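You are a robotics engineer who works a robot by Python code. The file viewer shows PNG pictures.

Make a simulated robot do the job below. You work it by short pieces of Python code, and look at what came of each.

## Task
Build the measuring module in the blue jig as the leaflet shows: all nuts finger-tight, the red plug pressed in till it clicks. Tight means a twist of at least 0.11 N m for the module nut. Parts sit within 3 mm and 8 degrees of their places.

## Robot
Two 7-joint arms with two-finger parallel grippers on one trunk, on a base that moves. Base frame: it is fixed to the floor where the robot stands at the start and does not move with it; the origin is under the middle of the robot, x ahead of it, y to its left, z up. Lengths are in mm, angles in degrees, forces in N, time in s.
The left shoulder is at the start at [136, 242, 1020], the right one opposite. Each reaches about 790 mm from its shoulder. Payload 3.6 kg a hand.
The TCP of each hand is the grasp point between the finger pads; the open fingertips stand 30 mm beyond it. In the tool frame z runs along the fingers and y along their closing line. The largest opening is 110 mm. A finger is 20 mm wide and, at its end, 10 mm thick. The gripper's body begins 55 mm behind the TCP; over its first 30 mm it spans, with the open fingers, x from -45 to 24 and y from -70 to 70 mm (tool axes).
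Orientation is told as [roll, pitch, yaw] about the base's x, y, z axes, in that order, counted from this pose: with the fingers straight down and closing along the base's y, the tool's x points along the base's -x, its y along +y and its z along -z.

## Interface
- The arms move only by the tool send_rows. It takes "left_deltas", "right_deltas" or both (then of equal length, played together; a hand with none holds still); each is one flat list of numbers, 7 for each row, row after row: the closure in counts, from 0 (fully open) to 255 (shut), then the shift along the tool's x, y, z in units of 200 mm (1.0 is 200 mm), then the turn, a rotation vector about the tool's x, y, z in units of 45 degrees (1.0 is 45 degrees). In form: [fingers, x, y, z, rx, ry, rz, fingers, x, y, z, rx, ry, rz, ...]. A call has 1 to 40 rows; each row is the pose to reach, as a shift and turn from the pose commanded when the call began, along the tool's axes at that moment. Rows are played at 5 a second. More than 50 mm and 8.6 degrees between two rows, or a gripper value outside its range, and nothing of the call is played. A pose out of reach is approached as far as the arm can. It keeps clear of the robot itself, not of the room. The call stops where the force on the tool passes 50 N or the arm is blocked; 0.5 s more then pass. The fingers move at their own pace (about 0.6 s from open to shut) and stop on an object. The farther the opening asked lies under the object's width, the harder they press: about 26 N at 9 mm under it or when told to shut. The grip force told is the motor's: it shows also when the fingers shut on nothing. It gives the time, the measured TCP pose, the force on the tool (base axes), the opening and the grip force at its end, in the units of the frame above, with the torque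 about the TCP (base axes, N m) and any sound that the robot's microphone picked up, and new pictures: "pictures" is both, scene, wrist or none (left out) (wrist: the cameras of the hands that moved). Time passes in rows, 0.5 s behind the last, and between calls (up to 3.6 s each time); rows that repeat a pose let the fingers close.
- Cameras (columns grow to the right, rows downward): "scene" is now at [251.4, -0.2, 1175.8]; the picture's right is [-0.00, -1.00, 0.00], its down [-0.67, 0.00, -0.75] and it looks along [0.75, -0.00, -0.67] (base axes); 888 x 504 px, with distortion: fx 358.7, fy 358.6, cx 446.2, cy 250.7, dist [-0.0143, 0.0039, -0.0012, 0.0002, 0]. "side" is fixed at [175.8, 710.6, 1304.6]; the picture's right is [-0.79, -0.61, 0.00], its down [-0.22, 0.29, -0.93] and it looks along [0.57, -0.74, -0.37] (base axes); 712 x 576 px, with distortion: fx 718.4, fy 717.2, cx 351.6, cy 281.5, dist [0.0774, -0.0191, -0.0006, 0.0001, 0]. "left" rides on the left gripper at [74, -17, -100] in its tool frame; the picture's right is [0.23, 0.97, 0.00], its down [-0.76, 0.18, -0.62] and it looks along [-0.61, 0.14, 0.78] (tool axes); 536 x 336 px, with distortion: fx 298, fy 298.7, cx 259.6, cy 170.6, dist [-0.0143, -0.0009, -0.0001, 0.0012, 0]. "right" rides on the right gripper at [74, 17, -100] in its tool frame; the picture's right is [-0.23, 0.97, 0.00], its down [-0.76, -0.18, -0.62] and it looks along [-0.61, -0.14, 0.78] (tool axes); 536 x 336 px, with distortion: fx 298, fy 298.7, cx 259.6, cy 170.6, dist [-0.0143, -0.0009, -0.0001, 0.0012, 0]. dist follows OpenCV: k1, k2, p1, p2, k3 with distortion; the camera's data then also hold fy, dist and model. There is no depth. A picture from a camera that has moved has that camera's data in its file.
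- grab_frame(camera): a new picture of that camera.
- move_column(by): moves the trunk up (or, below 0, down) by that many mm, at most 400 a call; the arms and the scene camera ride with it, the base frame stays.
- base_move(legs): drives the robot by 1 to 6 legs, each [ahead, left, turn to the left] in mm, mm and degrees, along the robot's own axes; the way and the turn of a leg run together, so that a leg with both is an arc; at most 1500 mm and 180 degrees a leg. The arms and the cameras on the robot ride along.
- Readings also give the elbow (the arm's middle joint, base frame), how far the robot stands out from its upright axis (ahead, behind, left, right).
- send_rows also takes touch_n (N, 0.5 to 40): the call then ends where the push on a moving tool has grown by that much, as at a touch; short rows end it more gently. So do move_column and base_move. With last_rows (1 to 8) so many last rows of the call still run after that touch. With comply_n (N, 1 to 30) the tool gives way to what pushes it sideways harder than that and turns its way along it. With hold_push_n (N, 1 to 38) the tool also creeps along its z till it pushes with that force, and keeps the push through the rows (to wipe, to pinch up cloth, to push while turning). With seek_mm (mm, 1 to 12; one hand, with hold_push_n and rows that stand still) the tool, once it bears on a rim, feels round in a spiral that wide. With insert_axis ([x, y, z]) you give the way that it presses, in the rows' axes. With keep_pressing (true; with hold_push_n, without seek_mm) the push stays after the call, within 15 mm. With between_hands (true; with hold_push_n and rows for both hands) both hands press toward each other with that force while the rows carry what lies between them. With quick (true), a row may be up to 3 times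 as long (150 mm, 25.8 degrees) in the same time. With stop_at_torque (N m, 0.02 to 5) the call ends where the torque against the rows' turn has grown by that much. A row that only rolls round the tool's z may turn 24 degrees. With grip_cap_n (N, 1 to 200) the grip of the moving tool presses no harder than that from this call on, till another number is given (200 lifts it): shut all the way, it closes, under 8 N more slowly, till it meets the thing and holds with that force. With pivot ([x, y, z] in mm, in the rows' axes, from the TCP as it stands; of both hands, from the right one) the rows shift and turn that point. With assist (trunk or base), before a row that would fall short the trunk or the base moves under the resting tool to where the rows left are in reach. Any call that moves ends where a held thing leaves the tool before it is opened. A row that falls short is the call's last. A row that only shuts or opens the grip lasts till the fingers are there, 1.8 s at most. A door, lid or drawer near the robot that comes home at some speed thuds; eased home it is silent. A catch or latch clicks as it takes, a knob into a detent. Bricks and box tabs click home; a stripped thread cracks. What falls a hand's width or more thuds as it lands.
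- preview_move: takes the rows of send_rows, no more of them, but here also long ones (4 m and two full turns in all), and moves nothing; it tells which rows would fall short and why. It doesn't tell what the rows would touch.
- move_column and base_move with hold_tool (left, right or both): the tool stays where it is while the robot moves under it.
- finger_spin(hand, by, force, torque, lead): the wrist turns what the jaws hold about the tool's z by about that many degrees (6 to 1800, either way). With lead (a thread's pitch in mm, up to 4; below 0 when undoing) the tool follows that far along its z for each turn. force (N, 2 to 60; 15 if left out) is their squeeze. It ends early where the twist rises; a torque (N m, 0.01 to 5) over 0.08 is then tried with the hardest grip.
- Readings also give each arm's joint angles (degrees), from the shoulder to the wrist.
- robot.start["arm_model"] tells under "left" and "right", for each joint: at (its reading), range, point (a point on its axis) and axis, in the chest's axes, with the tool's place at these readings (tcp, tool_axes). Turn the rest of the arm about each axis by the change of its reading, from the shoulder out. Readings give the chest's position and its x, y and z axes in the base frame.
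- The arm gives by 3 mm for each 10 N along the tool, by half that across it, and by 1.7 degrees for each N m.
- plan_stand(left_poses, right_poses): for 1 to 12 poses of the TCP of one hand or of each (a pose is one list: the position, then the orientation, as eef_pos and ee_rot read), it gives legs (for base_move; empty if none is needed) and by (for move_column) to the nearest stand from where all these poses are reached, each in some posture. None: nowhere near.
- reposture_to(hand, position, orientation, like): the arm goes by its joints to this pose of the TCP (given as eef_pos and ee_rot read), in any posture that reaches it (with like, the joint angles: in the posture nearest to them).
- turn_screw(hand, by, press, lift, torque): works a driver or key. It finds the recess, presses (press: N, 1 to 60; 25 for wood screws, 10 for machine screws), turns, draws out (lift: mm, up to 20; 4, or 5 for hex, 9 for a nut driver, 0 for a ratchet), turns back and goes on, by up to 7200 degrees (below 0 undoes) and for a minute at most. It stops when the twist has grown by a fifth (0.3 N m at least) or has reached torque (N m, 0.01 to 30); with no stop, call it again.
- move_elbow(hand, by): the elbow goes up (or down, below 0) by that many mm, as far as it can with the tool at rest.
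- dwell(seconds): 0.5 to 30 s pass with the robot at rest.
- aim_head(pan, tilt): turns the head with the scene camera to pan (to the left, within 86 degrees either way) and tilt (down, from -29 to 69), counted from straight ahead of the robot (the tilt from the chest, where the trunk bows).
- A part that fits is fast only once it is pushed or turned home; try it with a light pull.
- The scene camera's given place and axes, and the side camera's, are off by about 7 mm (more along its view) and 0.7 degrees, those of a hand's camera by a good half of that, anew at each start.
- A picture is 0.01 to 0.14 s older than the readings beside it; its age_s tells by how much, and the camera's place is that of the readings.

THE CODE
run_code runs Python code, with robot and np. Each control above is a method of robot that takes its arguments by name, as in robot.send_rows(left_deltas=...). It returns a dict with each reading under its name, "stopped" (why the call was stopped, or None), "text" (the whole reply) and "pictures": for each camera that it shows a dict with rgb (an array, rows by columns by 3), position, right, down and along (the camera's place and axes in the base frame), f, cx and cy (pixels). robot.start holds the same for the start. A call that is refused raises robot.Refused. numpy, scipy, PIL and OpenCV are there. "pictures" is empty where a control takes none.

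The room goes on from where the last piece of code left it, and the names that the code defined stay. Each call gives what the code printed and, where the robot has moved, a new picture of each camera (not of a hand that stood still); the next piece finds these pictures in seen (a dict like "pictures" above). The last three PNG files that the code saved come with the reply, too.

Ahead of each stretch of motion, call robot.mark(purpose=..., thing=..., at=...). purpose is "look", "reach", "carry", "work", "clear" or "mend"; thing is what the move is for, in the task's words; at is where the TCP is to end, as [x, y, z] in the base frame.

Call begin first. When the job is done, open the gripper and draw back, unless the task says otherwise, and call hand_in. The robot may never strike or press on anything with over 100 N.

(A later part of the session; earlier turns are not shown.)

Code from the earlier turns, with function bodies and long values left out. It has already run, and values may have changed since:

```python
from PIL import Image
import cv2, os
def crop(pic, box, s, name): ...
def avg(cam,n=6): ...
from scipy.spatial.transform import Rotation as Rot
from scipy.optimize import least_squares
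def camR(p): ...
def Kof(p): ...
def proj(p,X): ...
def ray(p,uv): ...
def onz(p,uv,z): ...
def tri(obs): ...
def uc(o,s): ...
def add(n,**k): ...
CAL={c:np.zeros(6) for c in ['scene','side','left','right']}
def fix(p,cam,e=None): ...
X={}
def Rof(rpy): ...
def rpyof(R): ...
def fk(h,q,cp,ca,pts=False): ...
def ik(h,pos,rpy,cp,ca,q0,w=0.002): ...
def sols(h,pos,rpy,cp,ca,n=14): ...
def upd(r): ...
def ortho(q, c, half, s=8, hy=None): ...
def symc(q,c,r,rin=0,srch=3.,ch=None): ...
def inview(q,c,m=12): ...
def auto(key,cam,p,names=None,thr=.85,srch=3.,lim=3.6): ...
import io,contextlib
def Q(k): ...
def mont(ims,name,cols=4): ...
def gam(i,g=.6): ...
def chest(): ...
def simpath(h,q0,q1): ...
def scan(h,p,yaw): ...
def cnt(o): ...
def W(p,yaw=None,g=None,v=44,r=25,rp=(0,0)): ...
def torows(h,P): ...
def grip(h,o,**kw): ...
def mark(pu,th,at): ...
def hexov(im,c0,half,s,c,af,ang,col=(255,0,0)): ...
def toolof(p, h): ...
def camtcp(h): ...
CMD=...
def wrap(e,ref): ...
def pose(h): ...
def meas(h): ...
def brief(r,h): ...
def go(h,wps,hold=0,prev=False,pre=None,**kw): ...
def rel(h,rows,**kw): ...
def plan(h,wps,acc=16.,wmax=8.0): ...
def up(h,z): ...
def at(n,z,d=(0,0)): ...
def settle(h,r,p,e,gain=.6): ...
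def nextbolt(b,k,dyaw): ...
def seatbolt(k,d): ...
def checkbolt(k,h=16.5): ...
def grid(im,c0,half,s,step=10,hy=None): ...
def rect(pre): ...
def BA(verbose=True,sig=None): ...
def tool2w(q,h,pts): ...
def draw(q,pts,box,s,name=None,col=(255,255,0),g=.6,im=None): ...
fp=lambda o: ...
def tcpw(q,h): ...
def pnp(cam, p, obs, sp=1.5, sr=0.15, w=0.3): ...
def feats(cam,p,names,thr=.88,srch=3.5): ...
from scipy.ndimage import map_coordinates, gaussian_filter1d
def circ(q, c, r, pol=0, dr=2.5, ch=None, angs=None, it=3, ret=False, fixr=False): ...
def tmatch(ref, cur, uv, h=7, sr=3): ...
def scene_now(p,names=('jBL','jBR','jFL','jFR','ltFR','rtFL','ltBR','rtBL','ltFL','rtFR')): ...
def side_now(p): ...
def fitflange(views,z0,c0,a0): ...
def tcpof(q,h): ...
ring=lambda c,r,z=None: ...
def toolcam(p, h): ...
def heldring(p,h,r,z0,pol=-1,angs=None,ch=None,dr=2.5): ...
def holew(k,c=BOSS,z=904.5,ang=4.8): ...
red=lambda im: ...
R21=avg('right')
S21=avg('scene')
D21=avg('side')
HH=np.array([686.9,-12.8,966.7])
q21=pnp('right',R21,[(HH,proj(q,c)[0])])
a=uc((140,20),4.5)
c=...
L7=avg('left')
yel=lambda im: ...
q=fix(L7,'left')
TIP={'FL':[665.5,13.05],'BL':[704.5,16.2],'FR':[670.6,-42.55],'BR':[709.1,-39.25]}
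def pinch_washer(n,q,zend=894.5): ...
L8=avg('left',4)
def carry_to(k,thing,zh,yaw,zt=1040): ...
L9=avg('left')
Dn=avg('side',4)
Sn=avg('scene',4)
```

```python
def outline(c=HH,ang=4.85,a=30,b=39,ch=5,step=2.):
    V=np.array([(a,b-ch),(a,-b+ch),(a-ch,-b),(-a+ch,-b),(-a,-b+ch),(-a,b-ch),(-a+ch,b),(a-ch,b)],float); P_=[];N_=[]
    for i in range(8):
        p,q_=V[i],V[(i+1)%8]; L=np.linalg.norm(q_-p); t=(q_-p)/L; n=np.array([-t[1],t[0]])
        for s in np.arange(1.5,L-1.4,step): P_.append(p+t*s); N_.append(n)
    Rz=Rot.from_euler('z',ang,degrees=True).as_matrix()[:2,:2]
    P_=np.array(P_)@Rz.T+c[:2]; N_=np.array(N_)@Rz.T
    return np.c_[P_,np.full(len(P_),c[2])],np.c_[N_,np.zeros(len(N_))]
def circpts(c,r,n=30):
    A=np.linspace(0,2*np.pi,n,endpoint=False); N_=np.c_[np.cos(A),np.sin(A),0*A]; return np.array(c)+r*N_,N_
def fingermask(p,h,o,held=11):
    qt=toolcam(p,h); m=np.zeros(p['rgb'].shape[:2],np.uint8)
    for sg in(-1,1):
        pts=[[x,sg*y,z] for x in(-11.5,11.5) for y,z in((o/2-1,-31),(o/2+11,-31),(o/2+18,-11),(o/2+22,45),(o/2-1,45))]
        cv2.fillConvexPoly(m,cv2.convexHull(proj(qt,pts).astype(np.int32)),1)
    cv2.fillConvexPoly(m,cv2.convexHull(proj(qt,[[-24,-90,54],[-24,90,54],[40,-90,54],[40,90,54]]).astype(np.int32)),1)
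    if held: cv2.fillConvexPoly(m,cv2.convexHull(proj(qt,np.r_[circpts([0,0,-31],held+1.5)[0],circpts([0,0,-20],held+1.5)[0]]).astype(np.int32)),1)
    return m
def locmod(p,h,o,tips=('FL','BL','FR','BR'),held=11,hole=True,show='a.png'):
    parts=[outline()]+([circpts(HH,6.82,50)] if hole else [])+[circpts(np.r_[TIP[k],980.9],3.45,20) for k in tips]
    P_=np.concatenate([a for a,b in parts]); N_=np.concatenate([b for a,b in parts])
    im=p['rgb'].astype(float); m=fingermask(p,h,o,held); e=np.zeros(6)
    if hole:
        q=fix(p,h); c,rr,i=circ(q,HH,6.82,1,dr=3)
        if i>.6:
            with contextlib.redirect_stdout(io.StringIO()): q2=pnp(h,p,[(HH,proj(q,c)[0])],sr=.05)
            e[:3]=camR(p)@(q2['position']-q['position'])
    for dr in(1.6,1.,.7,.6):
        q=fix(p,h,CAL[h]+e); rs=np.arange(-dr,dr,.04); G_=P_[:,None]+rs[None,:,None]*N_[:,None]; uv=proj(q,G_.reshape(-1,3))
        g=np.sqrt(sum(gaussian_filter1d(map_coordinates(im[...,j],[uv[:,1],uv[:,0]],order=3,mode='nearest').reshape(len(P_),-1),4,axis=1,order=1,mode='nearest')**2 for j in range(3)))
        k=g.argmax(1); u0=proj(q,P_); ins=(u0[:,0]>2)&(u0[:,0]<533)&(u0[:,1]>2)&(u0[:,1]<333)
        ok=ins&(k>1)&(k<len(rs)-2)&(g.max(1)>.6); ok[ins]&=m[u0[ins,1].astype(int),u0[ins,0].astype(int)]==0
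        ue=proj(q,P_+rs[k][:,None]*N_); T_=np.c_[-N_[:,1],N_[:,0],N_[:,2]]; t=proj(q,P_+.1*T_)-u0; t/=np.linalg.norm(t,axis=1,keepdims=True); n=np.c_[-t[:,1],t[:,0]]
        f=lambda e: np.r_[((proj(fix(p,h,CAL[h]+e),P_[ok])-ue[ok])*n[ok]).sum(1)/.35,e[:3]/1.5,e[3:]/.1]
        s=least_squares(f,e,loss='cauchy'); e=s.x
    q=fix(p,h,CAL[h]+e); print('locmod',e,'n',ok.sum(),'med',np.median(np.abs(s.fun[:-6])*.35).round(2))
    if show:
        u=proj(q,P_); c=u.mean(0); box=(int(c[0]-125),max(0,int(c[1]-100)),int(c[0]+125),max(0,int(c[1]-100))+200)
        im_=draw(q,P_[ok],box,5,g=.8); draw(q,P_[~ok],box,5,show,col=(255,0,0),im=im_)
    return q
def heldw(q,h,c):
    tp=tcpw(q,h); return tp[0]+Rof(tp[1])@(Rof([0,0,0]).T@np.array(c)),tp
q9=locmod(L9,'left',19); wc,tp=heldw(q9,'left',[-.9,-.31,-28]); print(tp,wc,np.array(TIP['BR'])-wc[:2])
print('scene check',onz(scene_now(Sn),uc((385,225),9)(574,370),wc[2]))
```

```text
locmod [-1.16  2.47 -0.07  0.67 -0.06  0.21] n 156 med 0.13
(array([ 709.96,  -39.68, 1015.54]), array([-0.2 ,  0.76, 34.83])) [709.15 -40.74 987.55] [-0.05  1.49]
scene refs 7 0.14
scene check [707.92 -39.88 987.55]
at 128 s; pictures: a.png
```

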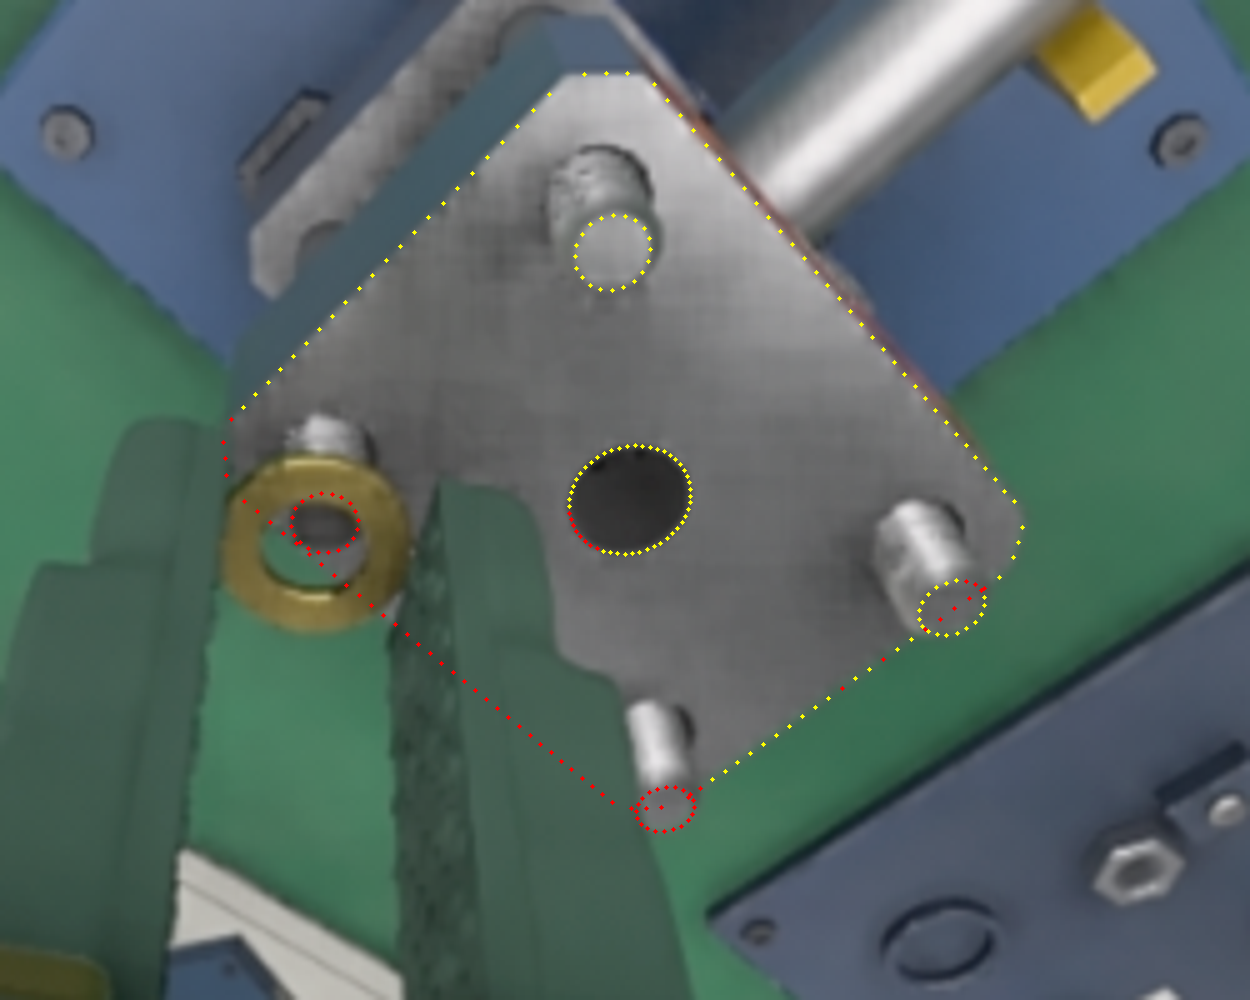

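```python
q=fix(L9,'left'); obs=[]
box=(190,5,440,205); a=uc((191,18),5)
u=proj(q9,np.concatenate([outline()[0],circpts(HH,6.82,50)[0]]+[circpts(np.r_[TIP[k],980.9],3.45,20)[0] for k in TIP])).mean(0); a=uc((int(u[0]-125),max(0,int(u[1]-100))),5)
for n,v in dict(jBR=(66,135),jFL=(1182,141),ltBR=(759,933),p4=(1226,809)).items(): print(n,proj(q,X[n])[0]-a(*v)); obs.append((X[n],a(*v)))
for n in('w3','w2','w1'):
    c,rr,i=circ(q,X[n],10,-1,ch=yel); print(n,c-X[n],rr,i); obs.append((X[n],proj(q,c)[0]))
c,s=symc(q,X['n4'],9); obs.append((X['n4'],proj(q,c)[0]))
qf=pnp('left',L9,obs,sr=.5); print(tcpw(qf,'left'))
c,rr,i=circ(qf,HH,6.82,1); print('hole',c,rr,i)
print('tipFR',circ(qf,np.r_[TIP['FR'],980.9],3.45,0,dr=1))
# flange pose for a fixed camera
def flangepose(views):
    P0,N0=outline(np.zeros(3),0); P1,N1=circpts(np.zeros(3),6.82,50); P0=np.r_[P0,P1]; N0=np.r_[N0,N1]; x=np.r_[HH,0,0,4.85]
    tf=lambda x,P_: P_@Rot.from_euler('xyz',x[3:],degrees=True).as_matrix().T
    for dr in(1.6,1.,.8):
        ob=[]
        for q,m in views:
            P_=tf(x,P0)+x[:3]; N_=tf(x,N0); im=q['rgb'].astype(float); rs=np.arange(-dr,dr,.04); uv=proj(q,(P_[:,None]+rs[None,:,None]*N_[:,None]).reshape(-1,3))
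            g=np.sqrt(sum(gaussian_filter1d(map_coordinates(im[...,j],[uv[:,1],uv[:,0]],order=3,mode='nearest').reshape(len(P_),-1),4,axis=1,order=1,mode='nearest')**2 for j in range(3)))
            k=g.argmax(1); u0=proj(q,P_); ok=(k>1)&(k<len(rs)-2)&(g.max(1)>.4)
            if m is not None: ok&=m[u0[:,1].astype(int).clip(0,335),u0[:,0].astype(int).clip(0,535)]==0
            ue=proj(q,P_+rs[k][:,None]*N_); t=proj(q,P_+.1*np.c_[-N_[:,1],N_[:,0],0*N_[:,0]])-u0; t/=np.linalg.norm(t,axis=1,keepdims=True); ob.append((q,ok,ue,np.c_[-t[:,1],t[:,0]]))
        s=least_squares(lambda x:np.concatenate([((proj(q,tf(x,P0[ok])+x[:3])-ue[ok])*n[ok]).sum(1)/.3 for q,ok,ue,n in ob]),x,loss='cauchy'); x=s.x
    return x
print(flangepose([(qf,fingermask(L9,'left',19))]))
print(flangepose([(qf,fingermask(L9,'left',19)),(scene_now(S21),None),(side_now(D21),None)]))
```

```text
jBR [-1.43  0.53]
jFL [-1.18  0.45]
ltBR [-0.45  0.57]
p4 [-0.12  0.69]
w3 [-0.4   0.01  0.  ] 10.088702752296118 0.5166666666666667
w2 [-0.72  0.05  0.  ] 10.335548933543564 0.5833333333333334
w1 [-0.8   0.71  0.  ] 10.564722698256489 0.55
pnp left [-0.4   0.49 -0.63 -0.05 -0.09 -0.11] res [[-0.1, -0.1], [-0.2, 0.1], [0.2, -0.0], [0.5, 0.3], [0.3, -0.1], [-0.1, 0.1], [-0.3, -0.3], [-0.1, 0.1]]
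(array([ 709.04,  -39.69, 1015.71]), array([-0.24,  0.02, 35.06]))
hole [686.46 -12.51 966.7 ] 6.774670658758658 1.0
tipFR (array([669.94, -42.64, 980.9 ]), np.float64(3.436239720669777), np.float64(0.9666666666666667))
[686.38 -12.69 967.08   0.09  -0.09   5.28]
scene refs 7 0.14
[686.39 -12.63 966.88   0.    -0.31   5.3 ]
at 128 s; pictures: none, as the robot has not moved
```

```python
HH=np.array([686.4,-12.65,966.95]); HA=5.3
_outline=outline
def outline(c=None,ang=None,**k): return _outline(HH if c is None else c,HA if ang is None else ang,**k)
q21=locmod(R21,'right',60,tips=(),held=0,show=None); q9=locmod(L9,'left',19,tips=(),show=None)
qs=scene_now(S21)
for k in TIP:
    c2,rr,i=circ(q21,np.r_[TIP[k],980.9],3.45,0,dr=1); c3,r3,i3=circ(q9,np.r_[TIP[k],980.9],3.45,0,dr=1); c4,r4,i4=circ(qs,np.r_[TIP[k],980.9],3.45,0,dr=1)
    print(k,c2,round(rr,2),round(i,2),'|',c3,round(r3,2),round(i3,2),'|',c4,round(r4,2),round(i4,2))
    if k=='FR': print(tri([(q21,proj(q21,c2)[0]),(q9,proj(q9,c3)[0])]))
wc,tp=heldw(q9,'left',[-.9,-.31,-28]); print(tp,wc)
```

```text
locmod [ 0.57  0.68 -0.37 -0.   -0.05  0.06] n 136 med 0.1
locmod [-0.68  0.52 -0.3   0.    0.01 -0.04] n 119 med 0.09
scene refs 7 0.14
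FL [664.83  13.16 980.9 ] 3.42 0.95 | [664.82  13.11 980.9 ] 3.5 0.7 | [665.13  12.89 980.9 ] 3.44 0.85
BL [704.    16.08 980.9 ] 3.63 0.6 | [703.95  16.55 980.9 ] 3.42 0.58 | [704.29  16.32 980.9 ] 3.56 0.77
FR [669.88 -42.69 980.9 ] 3.49 1.0 | [669.98 -42.65 980.9 ] 3.43 0.97 | [670.38 -42.91 980.9 ] 3.09 0.82
(array([669.93, -42.66, 980.94]), [array([0.1, 0. ]), array([ 0.1, -0. ])])
BR [708.54 -39.41 980.9 ] 3.44 0.95 | [709.01 -38.97 980.9 ] 3.09 0.62 | [709.21 -39.47 980.9 ] 3.48 0.88
(array([ 709.17,  -39.63, 1015.4 ]), array([-0.14,  0.1 , 35.07])) [708.61 -40.48 987.4 ]
at 128 s; pictures: none, as the robot has not moved
```

```python
TIP={'FL':[664.85,13.1],'BL':[704.0,16.3],'FR':[669.95,-42.67],'BR':[708.6,-39.4]}
def lower_washer(k,wc,tp,g=13):
    CMD['left'][0]=tp[0]; d=np.r_[np.array(TIP[k])-wc[:2],0]; h0=wc[2]-2-980.9; print('corr',d,'gap',h0); assert np.abs(d).max()<4
    zs=[h0*.4,h0*.75,h0+.5,h0+2.5,h0+5,h0+8.5,h0+11.5,h0+13.3,h0+14.6,h0+15.8]
    return rel('left',[(g,d*min(1,z/(h0*.4))+[0,0,-z]) for z in zs],touch_n=2.5)
r=lower_washer('BR',wc,tp)
Ln=avg('left',4); crop(Ln,(190,60,330,180),7,'a.png')
```

```text
corr [-0.01  1.08  0.  ] gap 4.501484223142938
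t=131.1 left pos [707.8, -40.1, 996.0] rot [0.1, 0.0, 35.1] F [-0.6, -0.9, 1.8] T [0.01, 0.09, 0.06] open 19.0 grip 15.2 q [114, 10, -98, 85, -108, 103, -103] stopped=stopped in row 10 (left hand): the force on the tool changed by as much as was asked; the commanded pose now lies on the row's line, as far along as the tool got
   cmd [709.16 -38.55 995.1 ] read-cmd [-1.36 -1.55  0.9 ] cam-cmd [-0.74 -0.47  1.83] rot [0.04 0.   0.05]
at 131 s; pictures: scene, left, side, a.png
```

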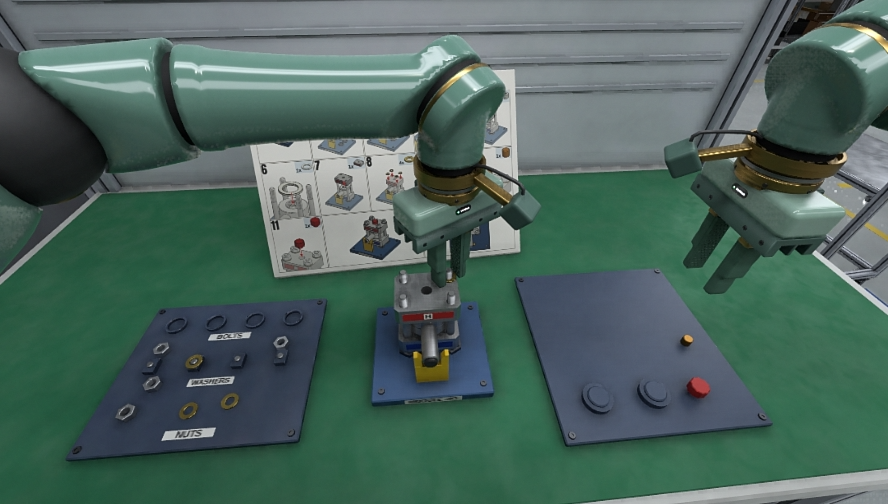

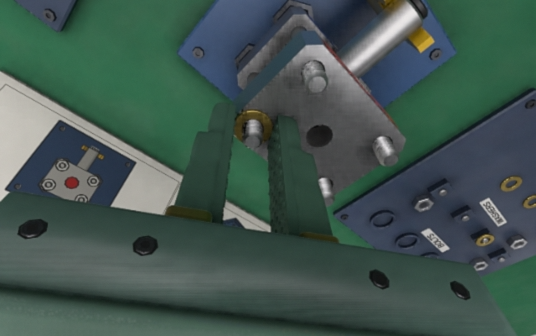

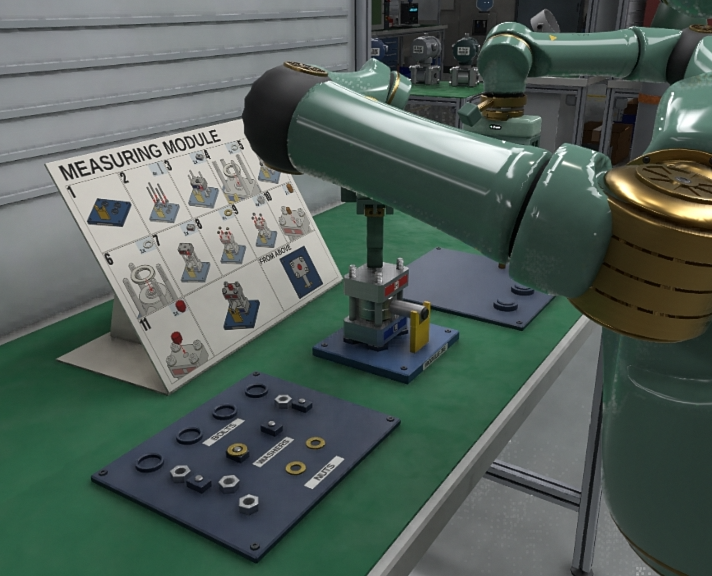

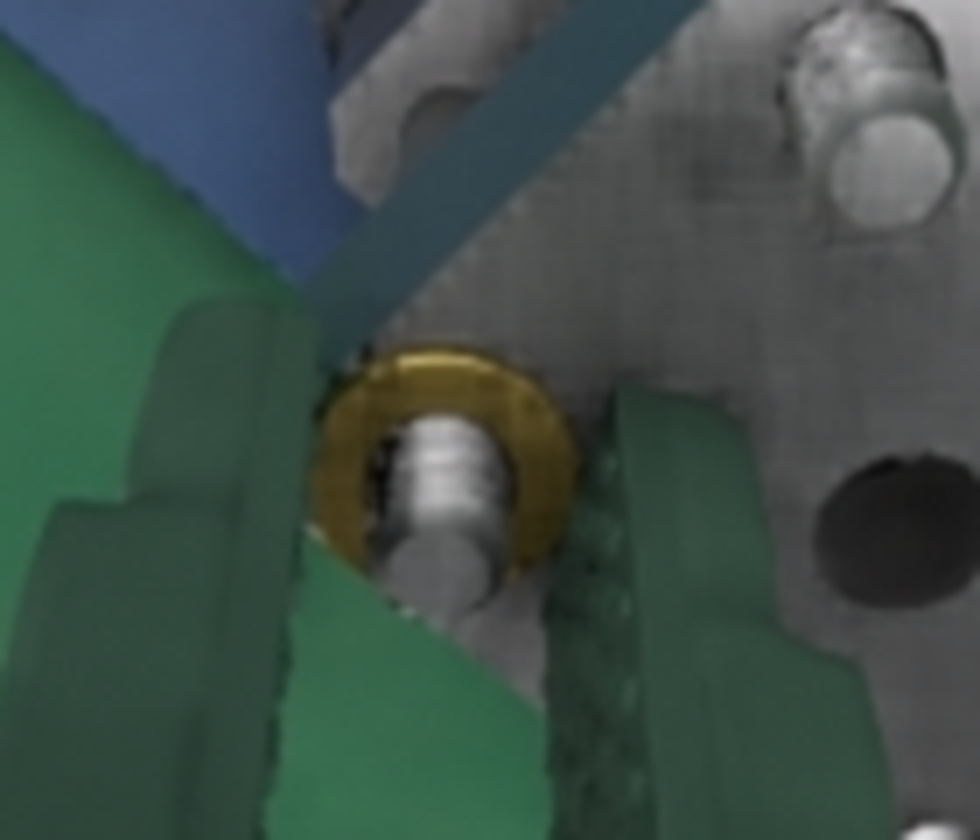

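```python
def next_washer(n,k):
    mark('clear','washer',up('left',1030))
    grip('left',27)
    mark('reach','washer',at(n,897.7))
    go('left',[W(up('left',1042),35,27,r=20,v=30),W(at(n,1015),35,32,r=55),W(at(n,918),35,32,v=28)])
    Ln=avg('left',4); r=pinch_washer(n,fix(Ln,'left'))
    assert 17.5<r['left_opening']<20.5
    carry_to(k,'washer',1016,35)
    return look_washer(k)
def look_washer(k):
    Ln=avg('left'); c,c2=heldring(Ln,'left',10,-28,ch=yel)
    q=locmod(Ln,'left',19,tips=[t for t in TIP if t!=k]); wc,tp=heldw(q,'left',c); print(tp,wc,np.array(TIP[k])-wc[:2])
    return wc,tp
wc,tp=next_washer('w3','FR')
```

```text
t=131.6 left pos [707.1, -39.3, 996.2] rot [0.1, 0.0, 35.1] F [0.8, 0.4, 0.5] T [-0.03, -0.02, 0.0] open 26.7 grip 0.1 q [114, 10, -98, 86, -108, 103, -103] stopped=None
   cmd [708.11 -39.56 996.46] read-cmd [-1.01  0.26 -0.26] cam-cmd [0.81 1.77 0.78] rot [0.02 0.04 0.03]
t=134.8 left pos [593.8, 225.8, 918.3] rot [0.0, 0.1, 34.7] F [-0.2, 0.3, 0.1] T [0.02, 0.01, -0.03] open 30.9 grip 0.1 q [112, 64, -109, 132, -121, 96, -108] stopped=None
   cmd [593.71 225.78 918.  ] read-cmd [0.09 0.02 0.3 ] cam-cmd [ 1.14 -0.13  0.74] rot [-0.07  0.09 -0.39]
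w3 washer [592.8  224.48 869.73] 9.98 0.9666666666666667 tcp (array([594.76, 225.77, 918.74]), array([-0.15,  0.09, 34.53]))
t=136.9 left pos [592.1, 226.1, 898.3] rot [0.0, 0.0, 34.9] F [-1.6, 0.0, 0.8] T [0.04, -0.02, 0.0] open 27.9 grip 0.1 q [109, 64, -110, 132, -124, 93, -105] stopped=stopped in row 8 (left hand): the force on the tool changed by as much as was asked; the commanded pose now lies on the row's line, as far along as the tool got
   cmd [592.8  224.48 894.5 ] read-cmd [-0.7   1.62  3.8 ] cam-cmd [1.36 1.85 4.  ] rot [-0.06  0.03 -0.17]
t=137.6 left pos [592.4, 226.2, 898.3] rot [0.1, 0.0, 34.9] F [-0.5, 0.6, 2.5] T [0.02, -0.01, 0.01] open 19.0 grip 15.6 q [109, 64, -110, 132, -124, 93, -105] stopped=None
   cmd [593.13 226.21 898.4 ] read-cmd [-0.73 -0.01 -0.1 ] cam-cmd [1.39 0.12 0.08] rot [0.06 0.01 0.  ]
t=140.5 left pos [670.0, -43.3, 1013.9] rot [0.1, -0.3, 35.0] F [-0.1, 0.0, -0.6] T [0.0, -0.03, 0.02] open 19.4 grip 15.8 q [116, 11, -96, 94, -109, 105, -96] stopped=None
   cmd [ 669.95  -42.67 1016.  ] read-cmd [ 0.05 -0.63 -2.1 ] cam-cmd [-0.11 -1.39 -0.94] rot [ 0.1  -0.31 -0.  ]
held at z0 [ -0.35  -0.31 -28.  ] r 9.93 0.72 by size [  0.22  -0.2  -28.96]
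locmod [-0.44  1.06  1.19  0.01  0.02  0.05] n 52 med 0.09
(array([ 671.08,  -43.04, 1014.78]), array([ 0.15, -0.31, 34.97])) [671.05 -43.35 986.77] [-1.1   0.68]
at 140 s; pictures: scene, left, side, a.png
```

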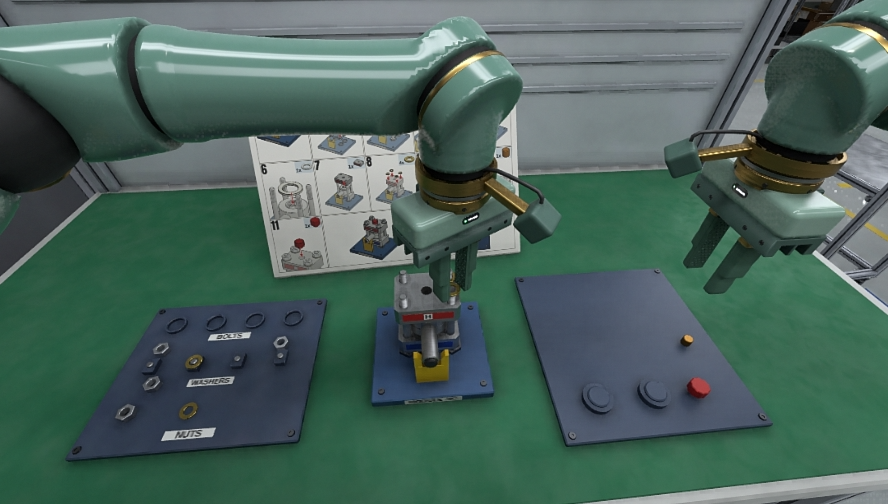

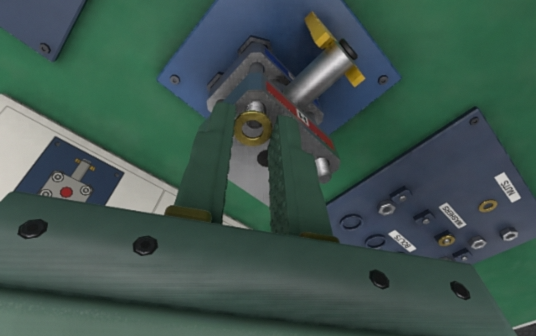

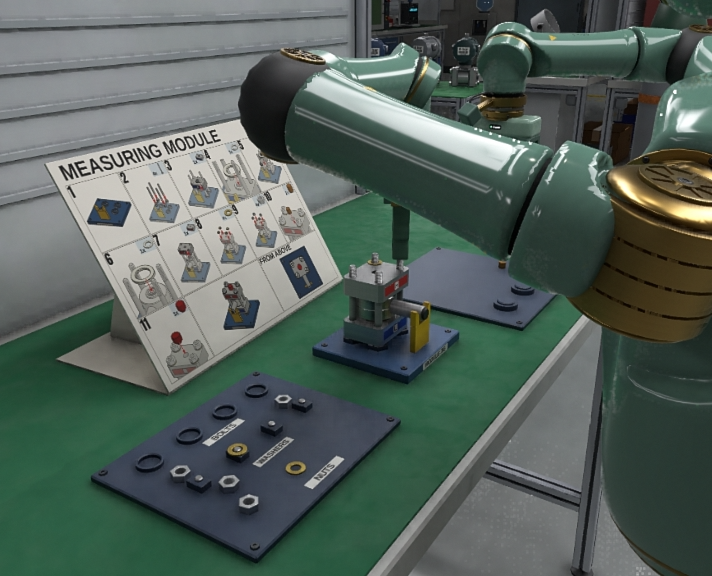

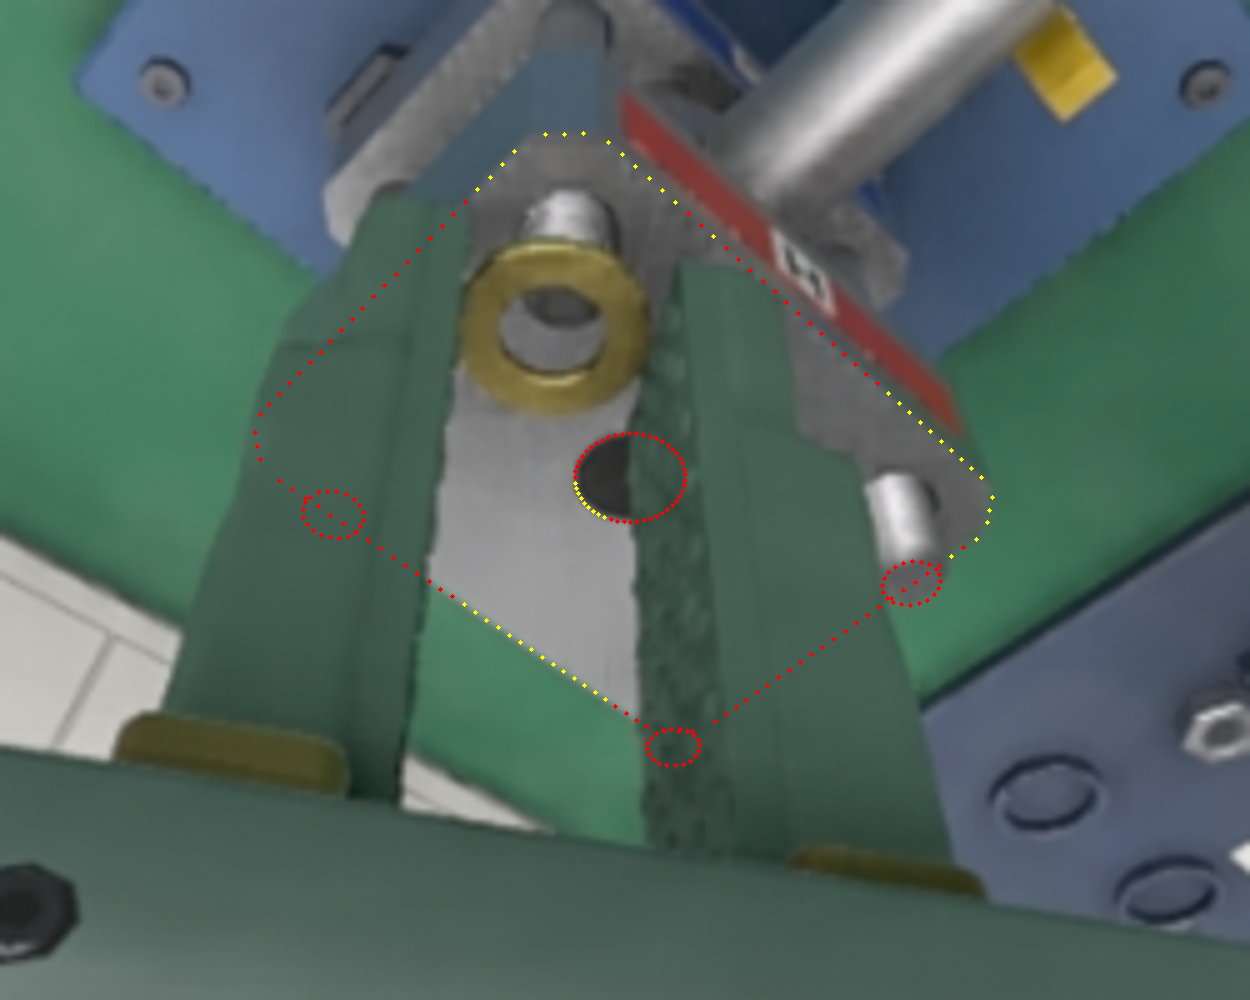

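```python
r=lower_washer('FR',wc,tp)
Ln=avg('left',3); crop(Ln,(190,60,330,180),5,'b.png')
if pose('left')[0][2]<999.5:
    wc,tp=next_washer('w2','BL')
```

```text
corr [-1.1   0.68  0.  ] gap 3.8735554123461498
t=142.7 left pos [667.9, -42.8, 996.3] rot [0.3, -0.4, 35.0] F [-0.1, 0.8, 1.9] T [0.02, 0.0, 0.04] open 19.4 grip 15.3 q [114, 11, -97, 95, -110, 103, -95] stopped=None
   cmd [669.98 -42.36 995.1 ] read-cmd [-2.08 -0.44  1.2 ] cam-cmd [-1.87 -0.55  1.46] rot [ 0.14 -0.25  0.  ]
t=143.4 left pos [668.1, -43.3, 996.3] rot [0.1, -0.4, 34.9] F [0.9, -0.8, 3.6] T [-0.09, -0.12, -0.01] open 27.6 grip 0.7 q [114, 11, -96, 95, -110, 103, -95] stopped=None
   cmd [668.79 -42.66 995.9 ] read-cmd [-0.69 -0.64  0.4 ] cam-cmd [ 0.28 -1.38  0.77] rot [-0.09 -0.17 -0.08]
t=146.8 left pos [581.6, 268.7, 917.5] rot [0.3, 0.1, 35.1] F [-0.2, -0.6, 0.9] T [0.0, -0.01, 0.0] open 31.1 grip 0.0 q [113, 73, -111, 133, -123, 98, -115] stopped=None
   cmd [581.91 270.1  918.  ] read-cmd [-0.31 -1.4  -0.5 ] cam-cmd [-0.82 -2.   -1.53] rot [0.2  0.19 0.09]
w2 washer [580.24 269.54 869.73] 9.98 1.0 tcp (array([581.  , 268.22, 916.47]), array([ 0.1 ,  0.28, 35.07]))
t=149.0 left pos [580.7, 271.9, 898.2] rot [0.0, -0.1, 35.1] F [-1.9, 1.4, 1.5] T [-0.03, 0.07, -0.05] open 28.1 grip 0.0 q [110, 74, -112, 133, -125, 95, -114] stopped=stopped in row 8 (left hand): the force on the tool changed by as much as was asked; the commanded pose now lies on the row's line, as far along as the tool got
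   cmd [580.24 269.54 894.5 ] read-cmd [0.46 2.36 3.7 ] cam-cmd [0.12 1.61 3.74] rot [-0.02 -0.03  0.09]
t=149.9 left pos [580.6, 271.9, 898.2] rot [0.0, -0.1, 35.1] F [-0.4, 0.1, 1.9] T [-0.01, 0.02, -0.02] open 19.0 grip 15.3 q [110, 74, -112, 133, -125, 95, -114] stopped=None
   cmd [580.53 271.53 898.22] read-cmd [ 0.07  0.37 -0.02] cam-cmd [-0.29 -0.35  0.07] rot [-0.01  0.02 -0.  ]
t=152.9 left pos [703.0, 15.7, 1017.3] rot [0.0, 0.1, 35.2] F [-0.1, 0.9, -0.4] T [0.01, 0.0, -0.01] open 19.1 grip 15.8 q [116, 20, -97, 94, -109, 106, -105] stopped=None
   cmd [ 704.    16.3 1016. ] read-cmd [-1.  -0.6  1.3] cam-cmd [ 0.67 -0.74  0.75] rot [-0.06  0.02  0.16]
held at z0 [ -1.    -0.37 -28.  ] r 10.05 0.77 by size [ -1.36  -0.44 -27.39]
locmod [-0.25  1.57  0.89  0.46  0.   -0.11] n 155 med 0.15
(array([ 705.44,   16.26, 1016.43]), array([-0.3 ,  0.36, 35.2 ])) [704.77  15.15 988.44] [-0.77  1.15]
at 153 s; pictures: scene, left, side, b.png, a.png
```

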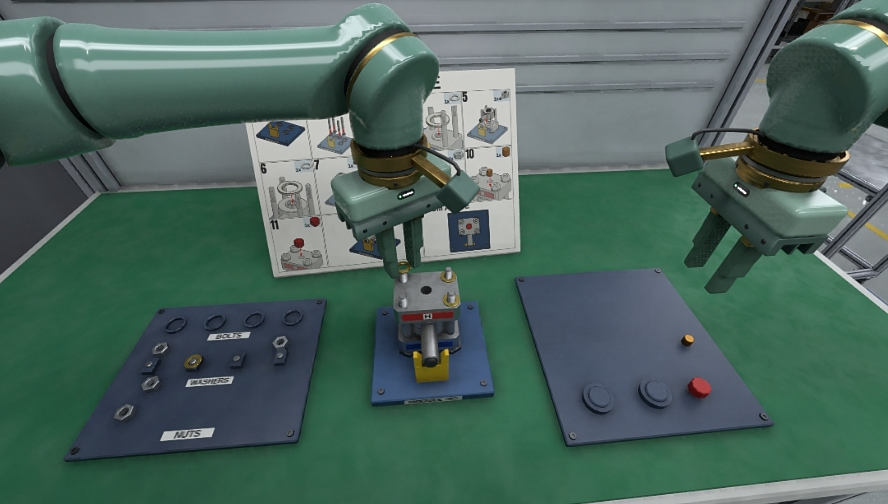

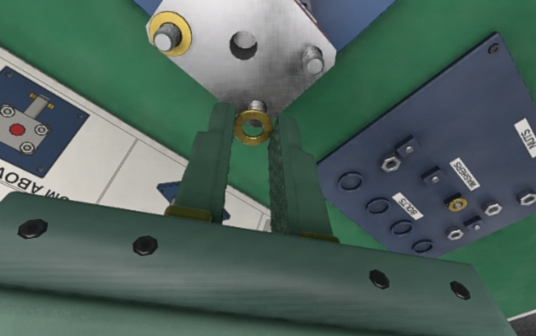

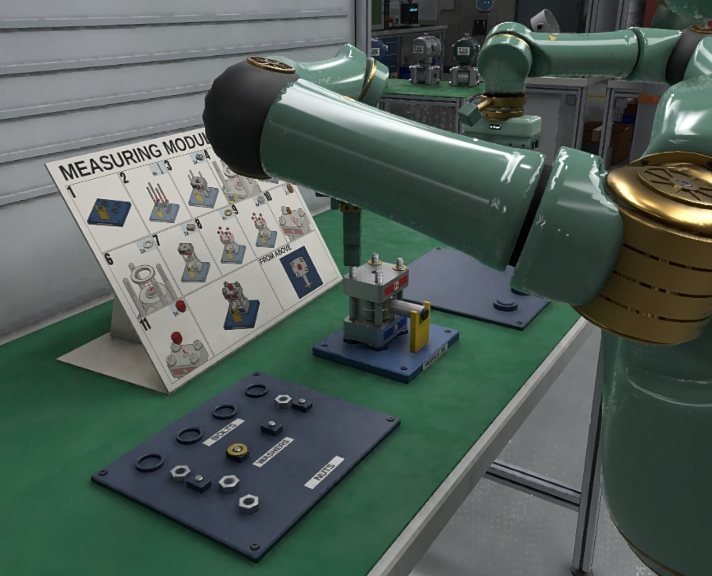

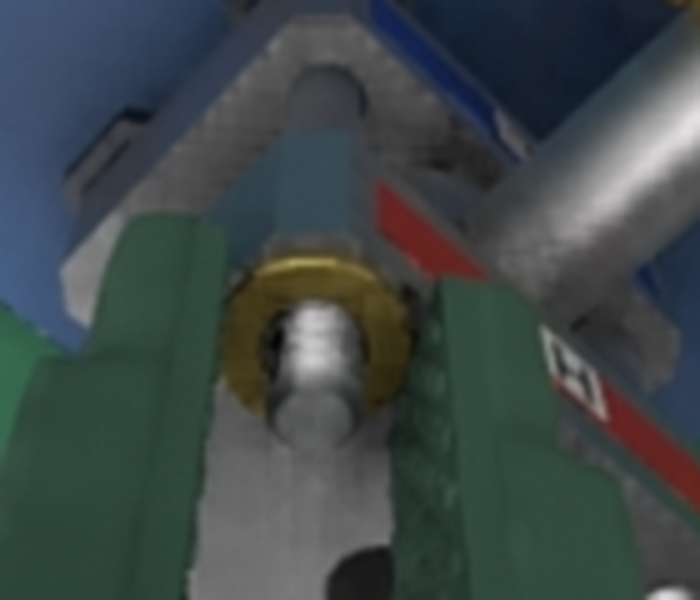

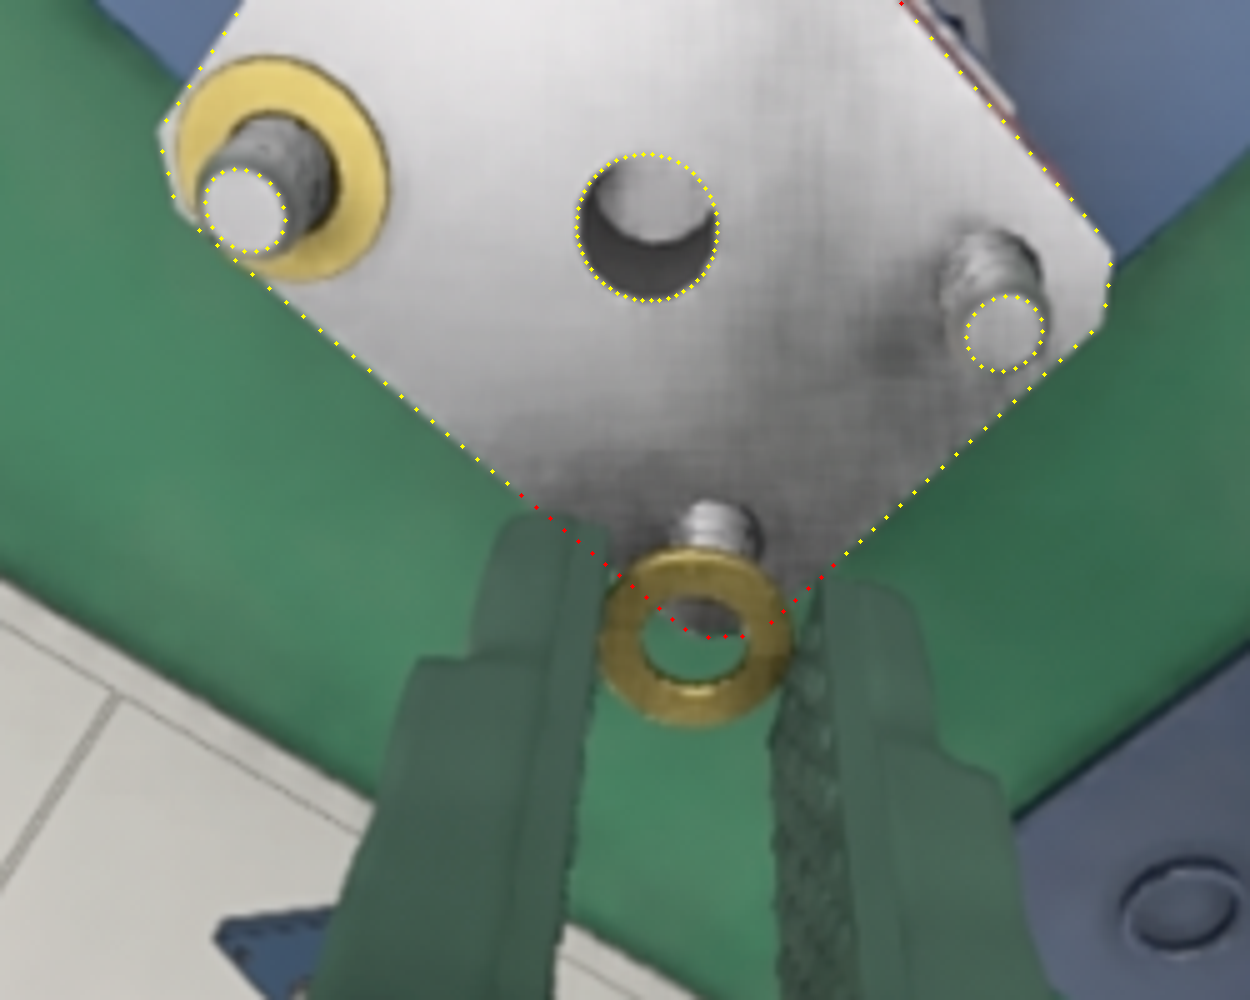

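```python
r=lower_washer('BL',wc,tp)
Ln=avg('left',3); crop(Ln,(190,60,330,180),5,'b.png')
if pose('left')[0][2]<999.5:
    mark('clear','washer',up('left',1030))
    grip('left',27)
    mark('reach','washer',at('w1',905))
    go('left',[W(up('left',1042),35,27,r=20,v=30),W(at('w1',1015),15,32,r=55),W(at('w1',926),15,32,v=28)])
    L10=avg('left'); q=fix(L10,'left'); print(circ(q,X['w1'],10,-1,ch=yel,dr=3),tcpw(q,'left'),X['w1'])
    c=at('w1',875.5); mont([grid(gam(ortho(q,c,22,14),.8),c,22,14,5),np.array(Image.fromarray(L10['rgb'][40:190,180:330]).resize((616,616),Image.LANCZOS))],'a.png',2)
```

```text
corr [-0.77  1.15  0.  ] gap 5.536082295734218
t=155.6 left pos [703.1, 17.4, 995.8] rot [-0.1, -0.1, 35.1] F [-0.3, 0.3, -0.2] T [-0.03, -0.02, 0.0] open 19.1 grip 15.3 q [114, 20, -98, 95, -110, 104, -104] stopped=stopped in row 10 (left hand): the force on the tool changed by as much as was asked; the commanded pose now lies on the row's line, as far along as the tool got
   cmd [704.67  17.4  995.09] read-cmd [-1.57 -0.    0.71] cam-cmd [-1.08 -0.28  2.49] rot [-0.07 -0.02  0.07]
t=156.2 left pos [702.9, 16.5, 995.6] rot [-0.1, 0.0, 35.2] F [0.6, -0.4, 1.1] T [-0.01, -0.01, -0.02] open 27.4 grip 0.2 q [114, 20, -98, 94, -110, 104, -104] stopped=None
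   cmd [703.34  17.26 996.69] read-cmd [-0.44 -0.76 -1.09] cam-cmd [-0.51 -0.25  0.37] rot [0.03 0.03 0.03]
t=159.1 left pos [642.6, 289.9, 924.8] rot [0.3, 0.1, 15.1] F [-0.3, 0.7, 0.1] T [-0.02, -0.02, 0.03] open 31.1 grip 0.1 q [116, 68, -112, 119, -118, 97, -145] stopped=None
   cmd [642.3  290.89 926.  ] read-cmd [ 0.3  -0.99 -1.2 ] cam-cmd [ 1.12 -0.92  0.3 ] rot [0.27 0.12 0.07]
(array([641.55, 291.07, 877.28]), np.float64(10.078538304950035), np.float64(0.9833333333333333)) (array([643.38, 290.12, 926.3 ]), array([ 0.24,  0.13, 15.05])) [642.3  290.89 877.28]
at 159 s; pictures: scene, left, side, b.png, a.png
```

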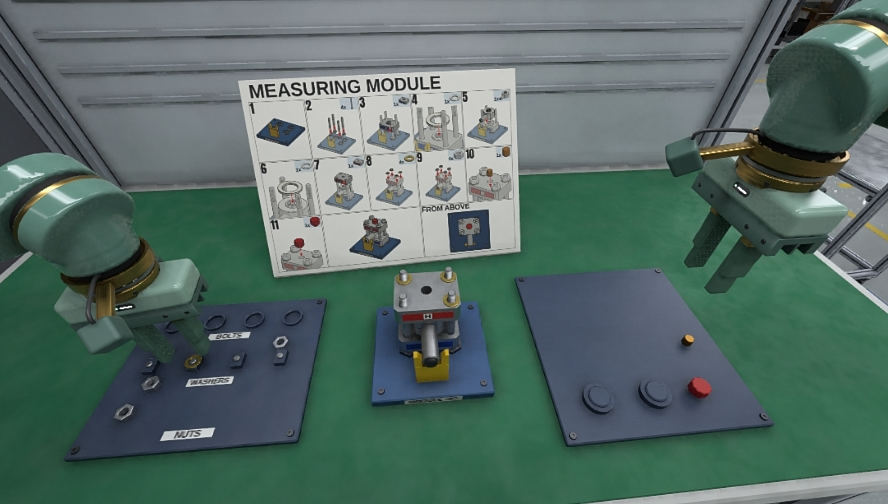

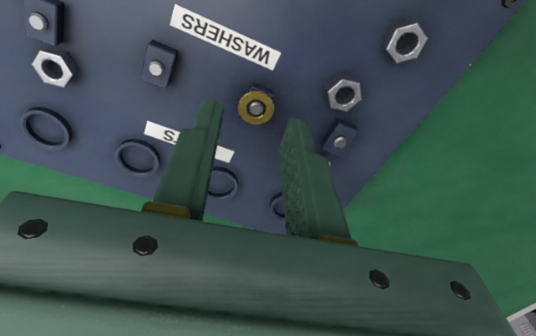

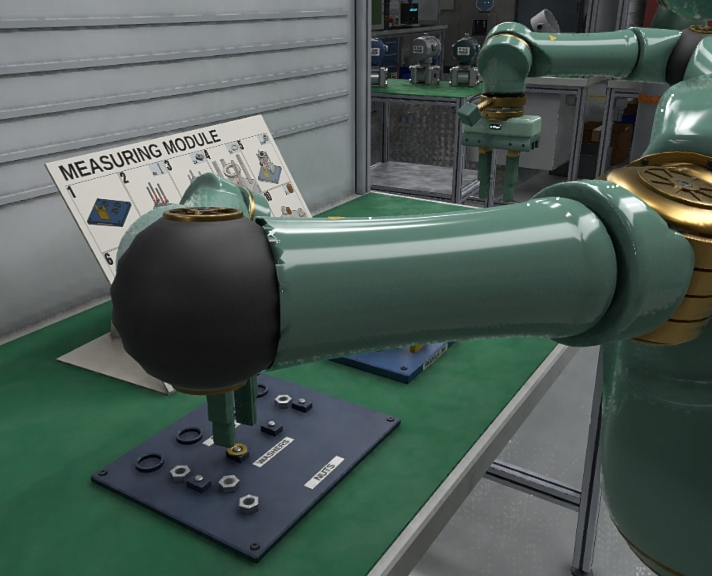

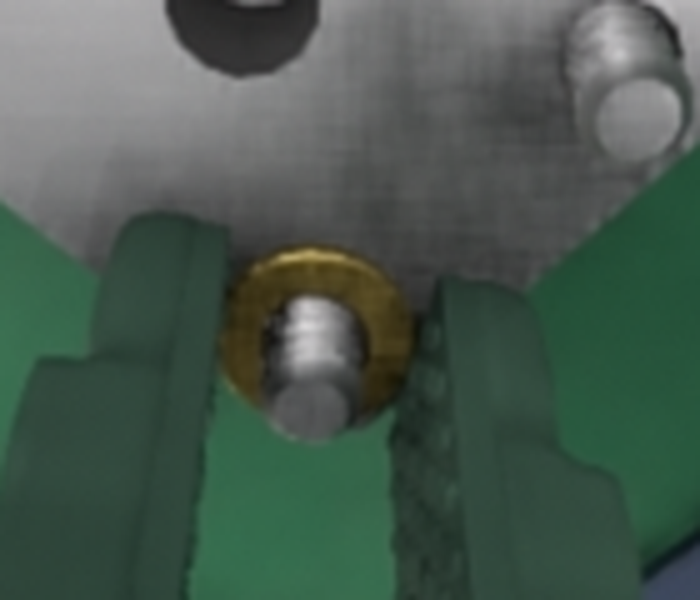

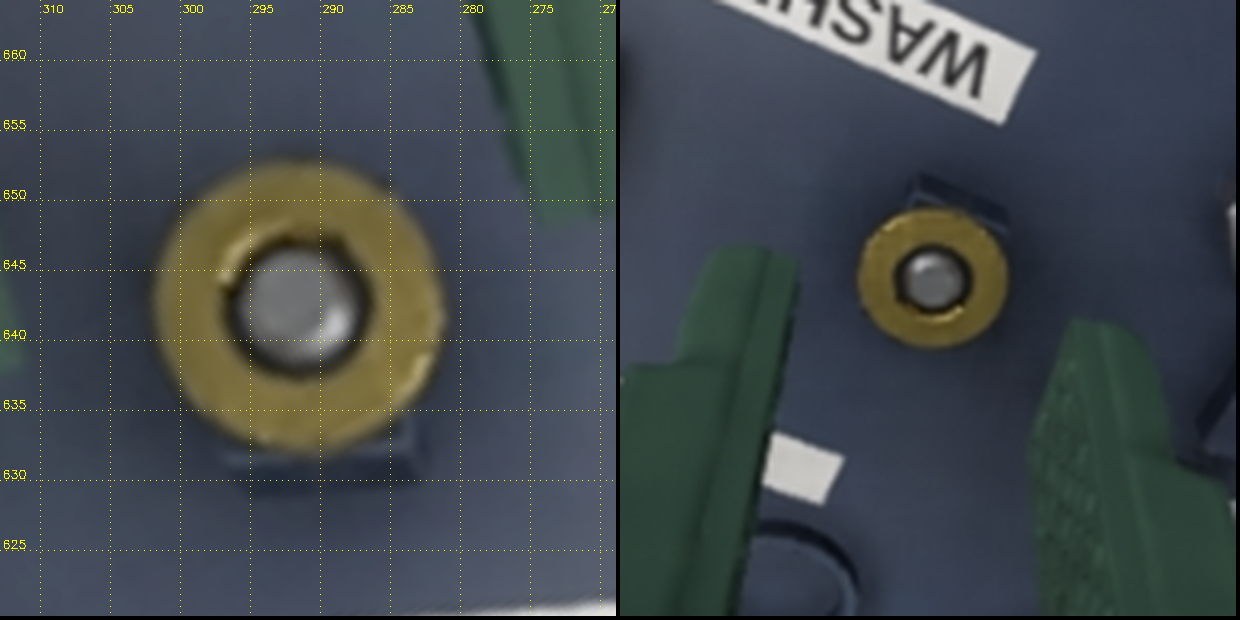

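```python
q10L=q
c=circ(q,X['w1'],10,-1,ch=yel,dr=3)[0]; CMD['left'][0]=tcpw(q,'left')[0]
go('left',[W(np.r_[c[:2],904.3],10,28,v=12)])
r=grip('left',13)
assert 17.5<r['left_opening']<20.5
zw=877.4-pose('left')[0][2]; print(zw)
carry_to('FL','washer',1015,35)
Ln=avg('left'); c,c2=heldring(Ln,'left',10,-26.7,ch=yel)
q=locmod(Ln,'left',19,tips=[t for t in TIP if t!='FL']); wc,tp=heldw(q,'left',c); print(tp,wc,np.array(TIP['FL'])-wc[:2])
```

```text
t=160.2 left pos [640.4, 291.3, 905.3] rot [-0.2, 0.1, 9.7] F [-0.7, 0.7, 0.0] T [0.02, -0.04, 0.01] open 28.2 grip 0.0 q [114, 69, -113, 119, -119, 93, -149] stopped=None
   cmd [641.55 291.07 904.3 ] read-cmd [-1.15  0.23  1.  ] cam-cmd [0.25 0.74 2.22] rot [-0.26  0.12 -0.27]
t=161.1 left pos [640.4, 291.4, 905.2] rot [-0.2, 0.2, 9.7] F [-0.3, -0.2, 0.6] T [0.02, -0.01, -0.03] open 18.9 grip 15.2 q [114, 69, -113, 119, -119, 93, -149] stopped=None
   cmd [641.28 291.36 905.27] read-cmd [-0.88  0.04 -0.07] cam-cmd [0.59 0.45 1.07] rot [-0.15  0.16 -0.16]
-28.166365069185304
t=164.1 left pos [663.0, 12.0, 1014.5] rot [0.0, -0.1, 34.7] F [0.6, 0.7, 0.4] T [0.01, 0.01, 0.01] open 18.9 grip 16.3 q [116, 21, -96, 103, -110, 105, -98] stopped=None
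   cmd [ 664.85   13.1  1015.  ] read-cmd [-1.85 -1.1  -0.5 ] cam-cmd [ 1.63 -0.7  -0.35] rot [-0.1  -0.09 -0.3 ]
held at z0 [ -0.04  -0.18 -26.7 ] r 9.95 0.62 by size [  0.38  -0.1  -27.39]
locmod [ 1.23 -0.85  0.71  0.09 -0.15 -0.43] n 160 med 0.14
(array([ 665.51,   12.84, 1013.47]), array([-0.6 , -0.09, 34.94])) [665.78  12.47 986.77] [-0.93  0.63]
at 164 s; pictures: scene, left, side, a.png
```

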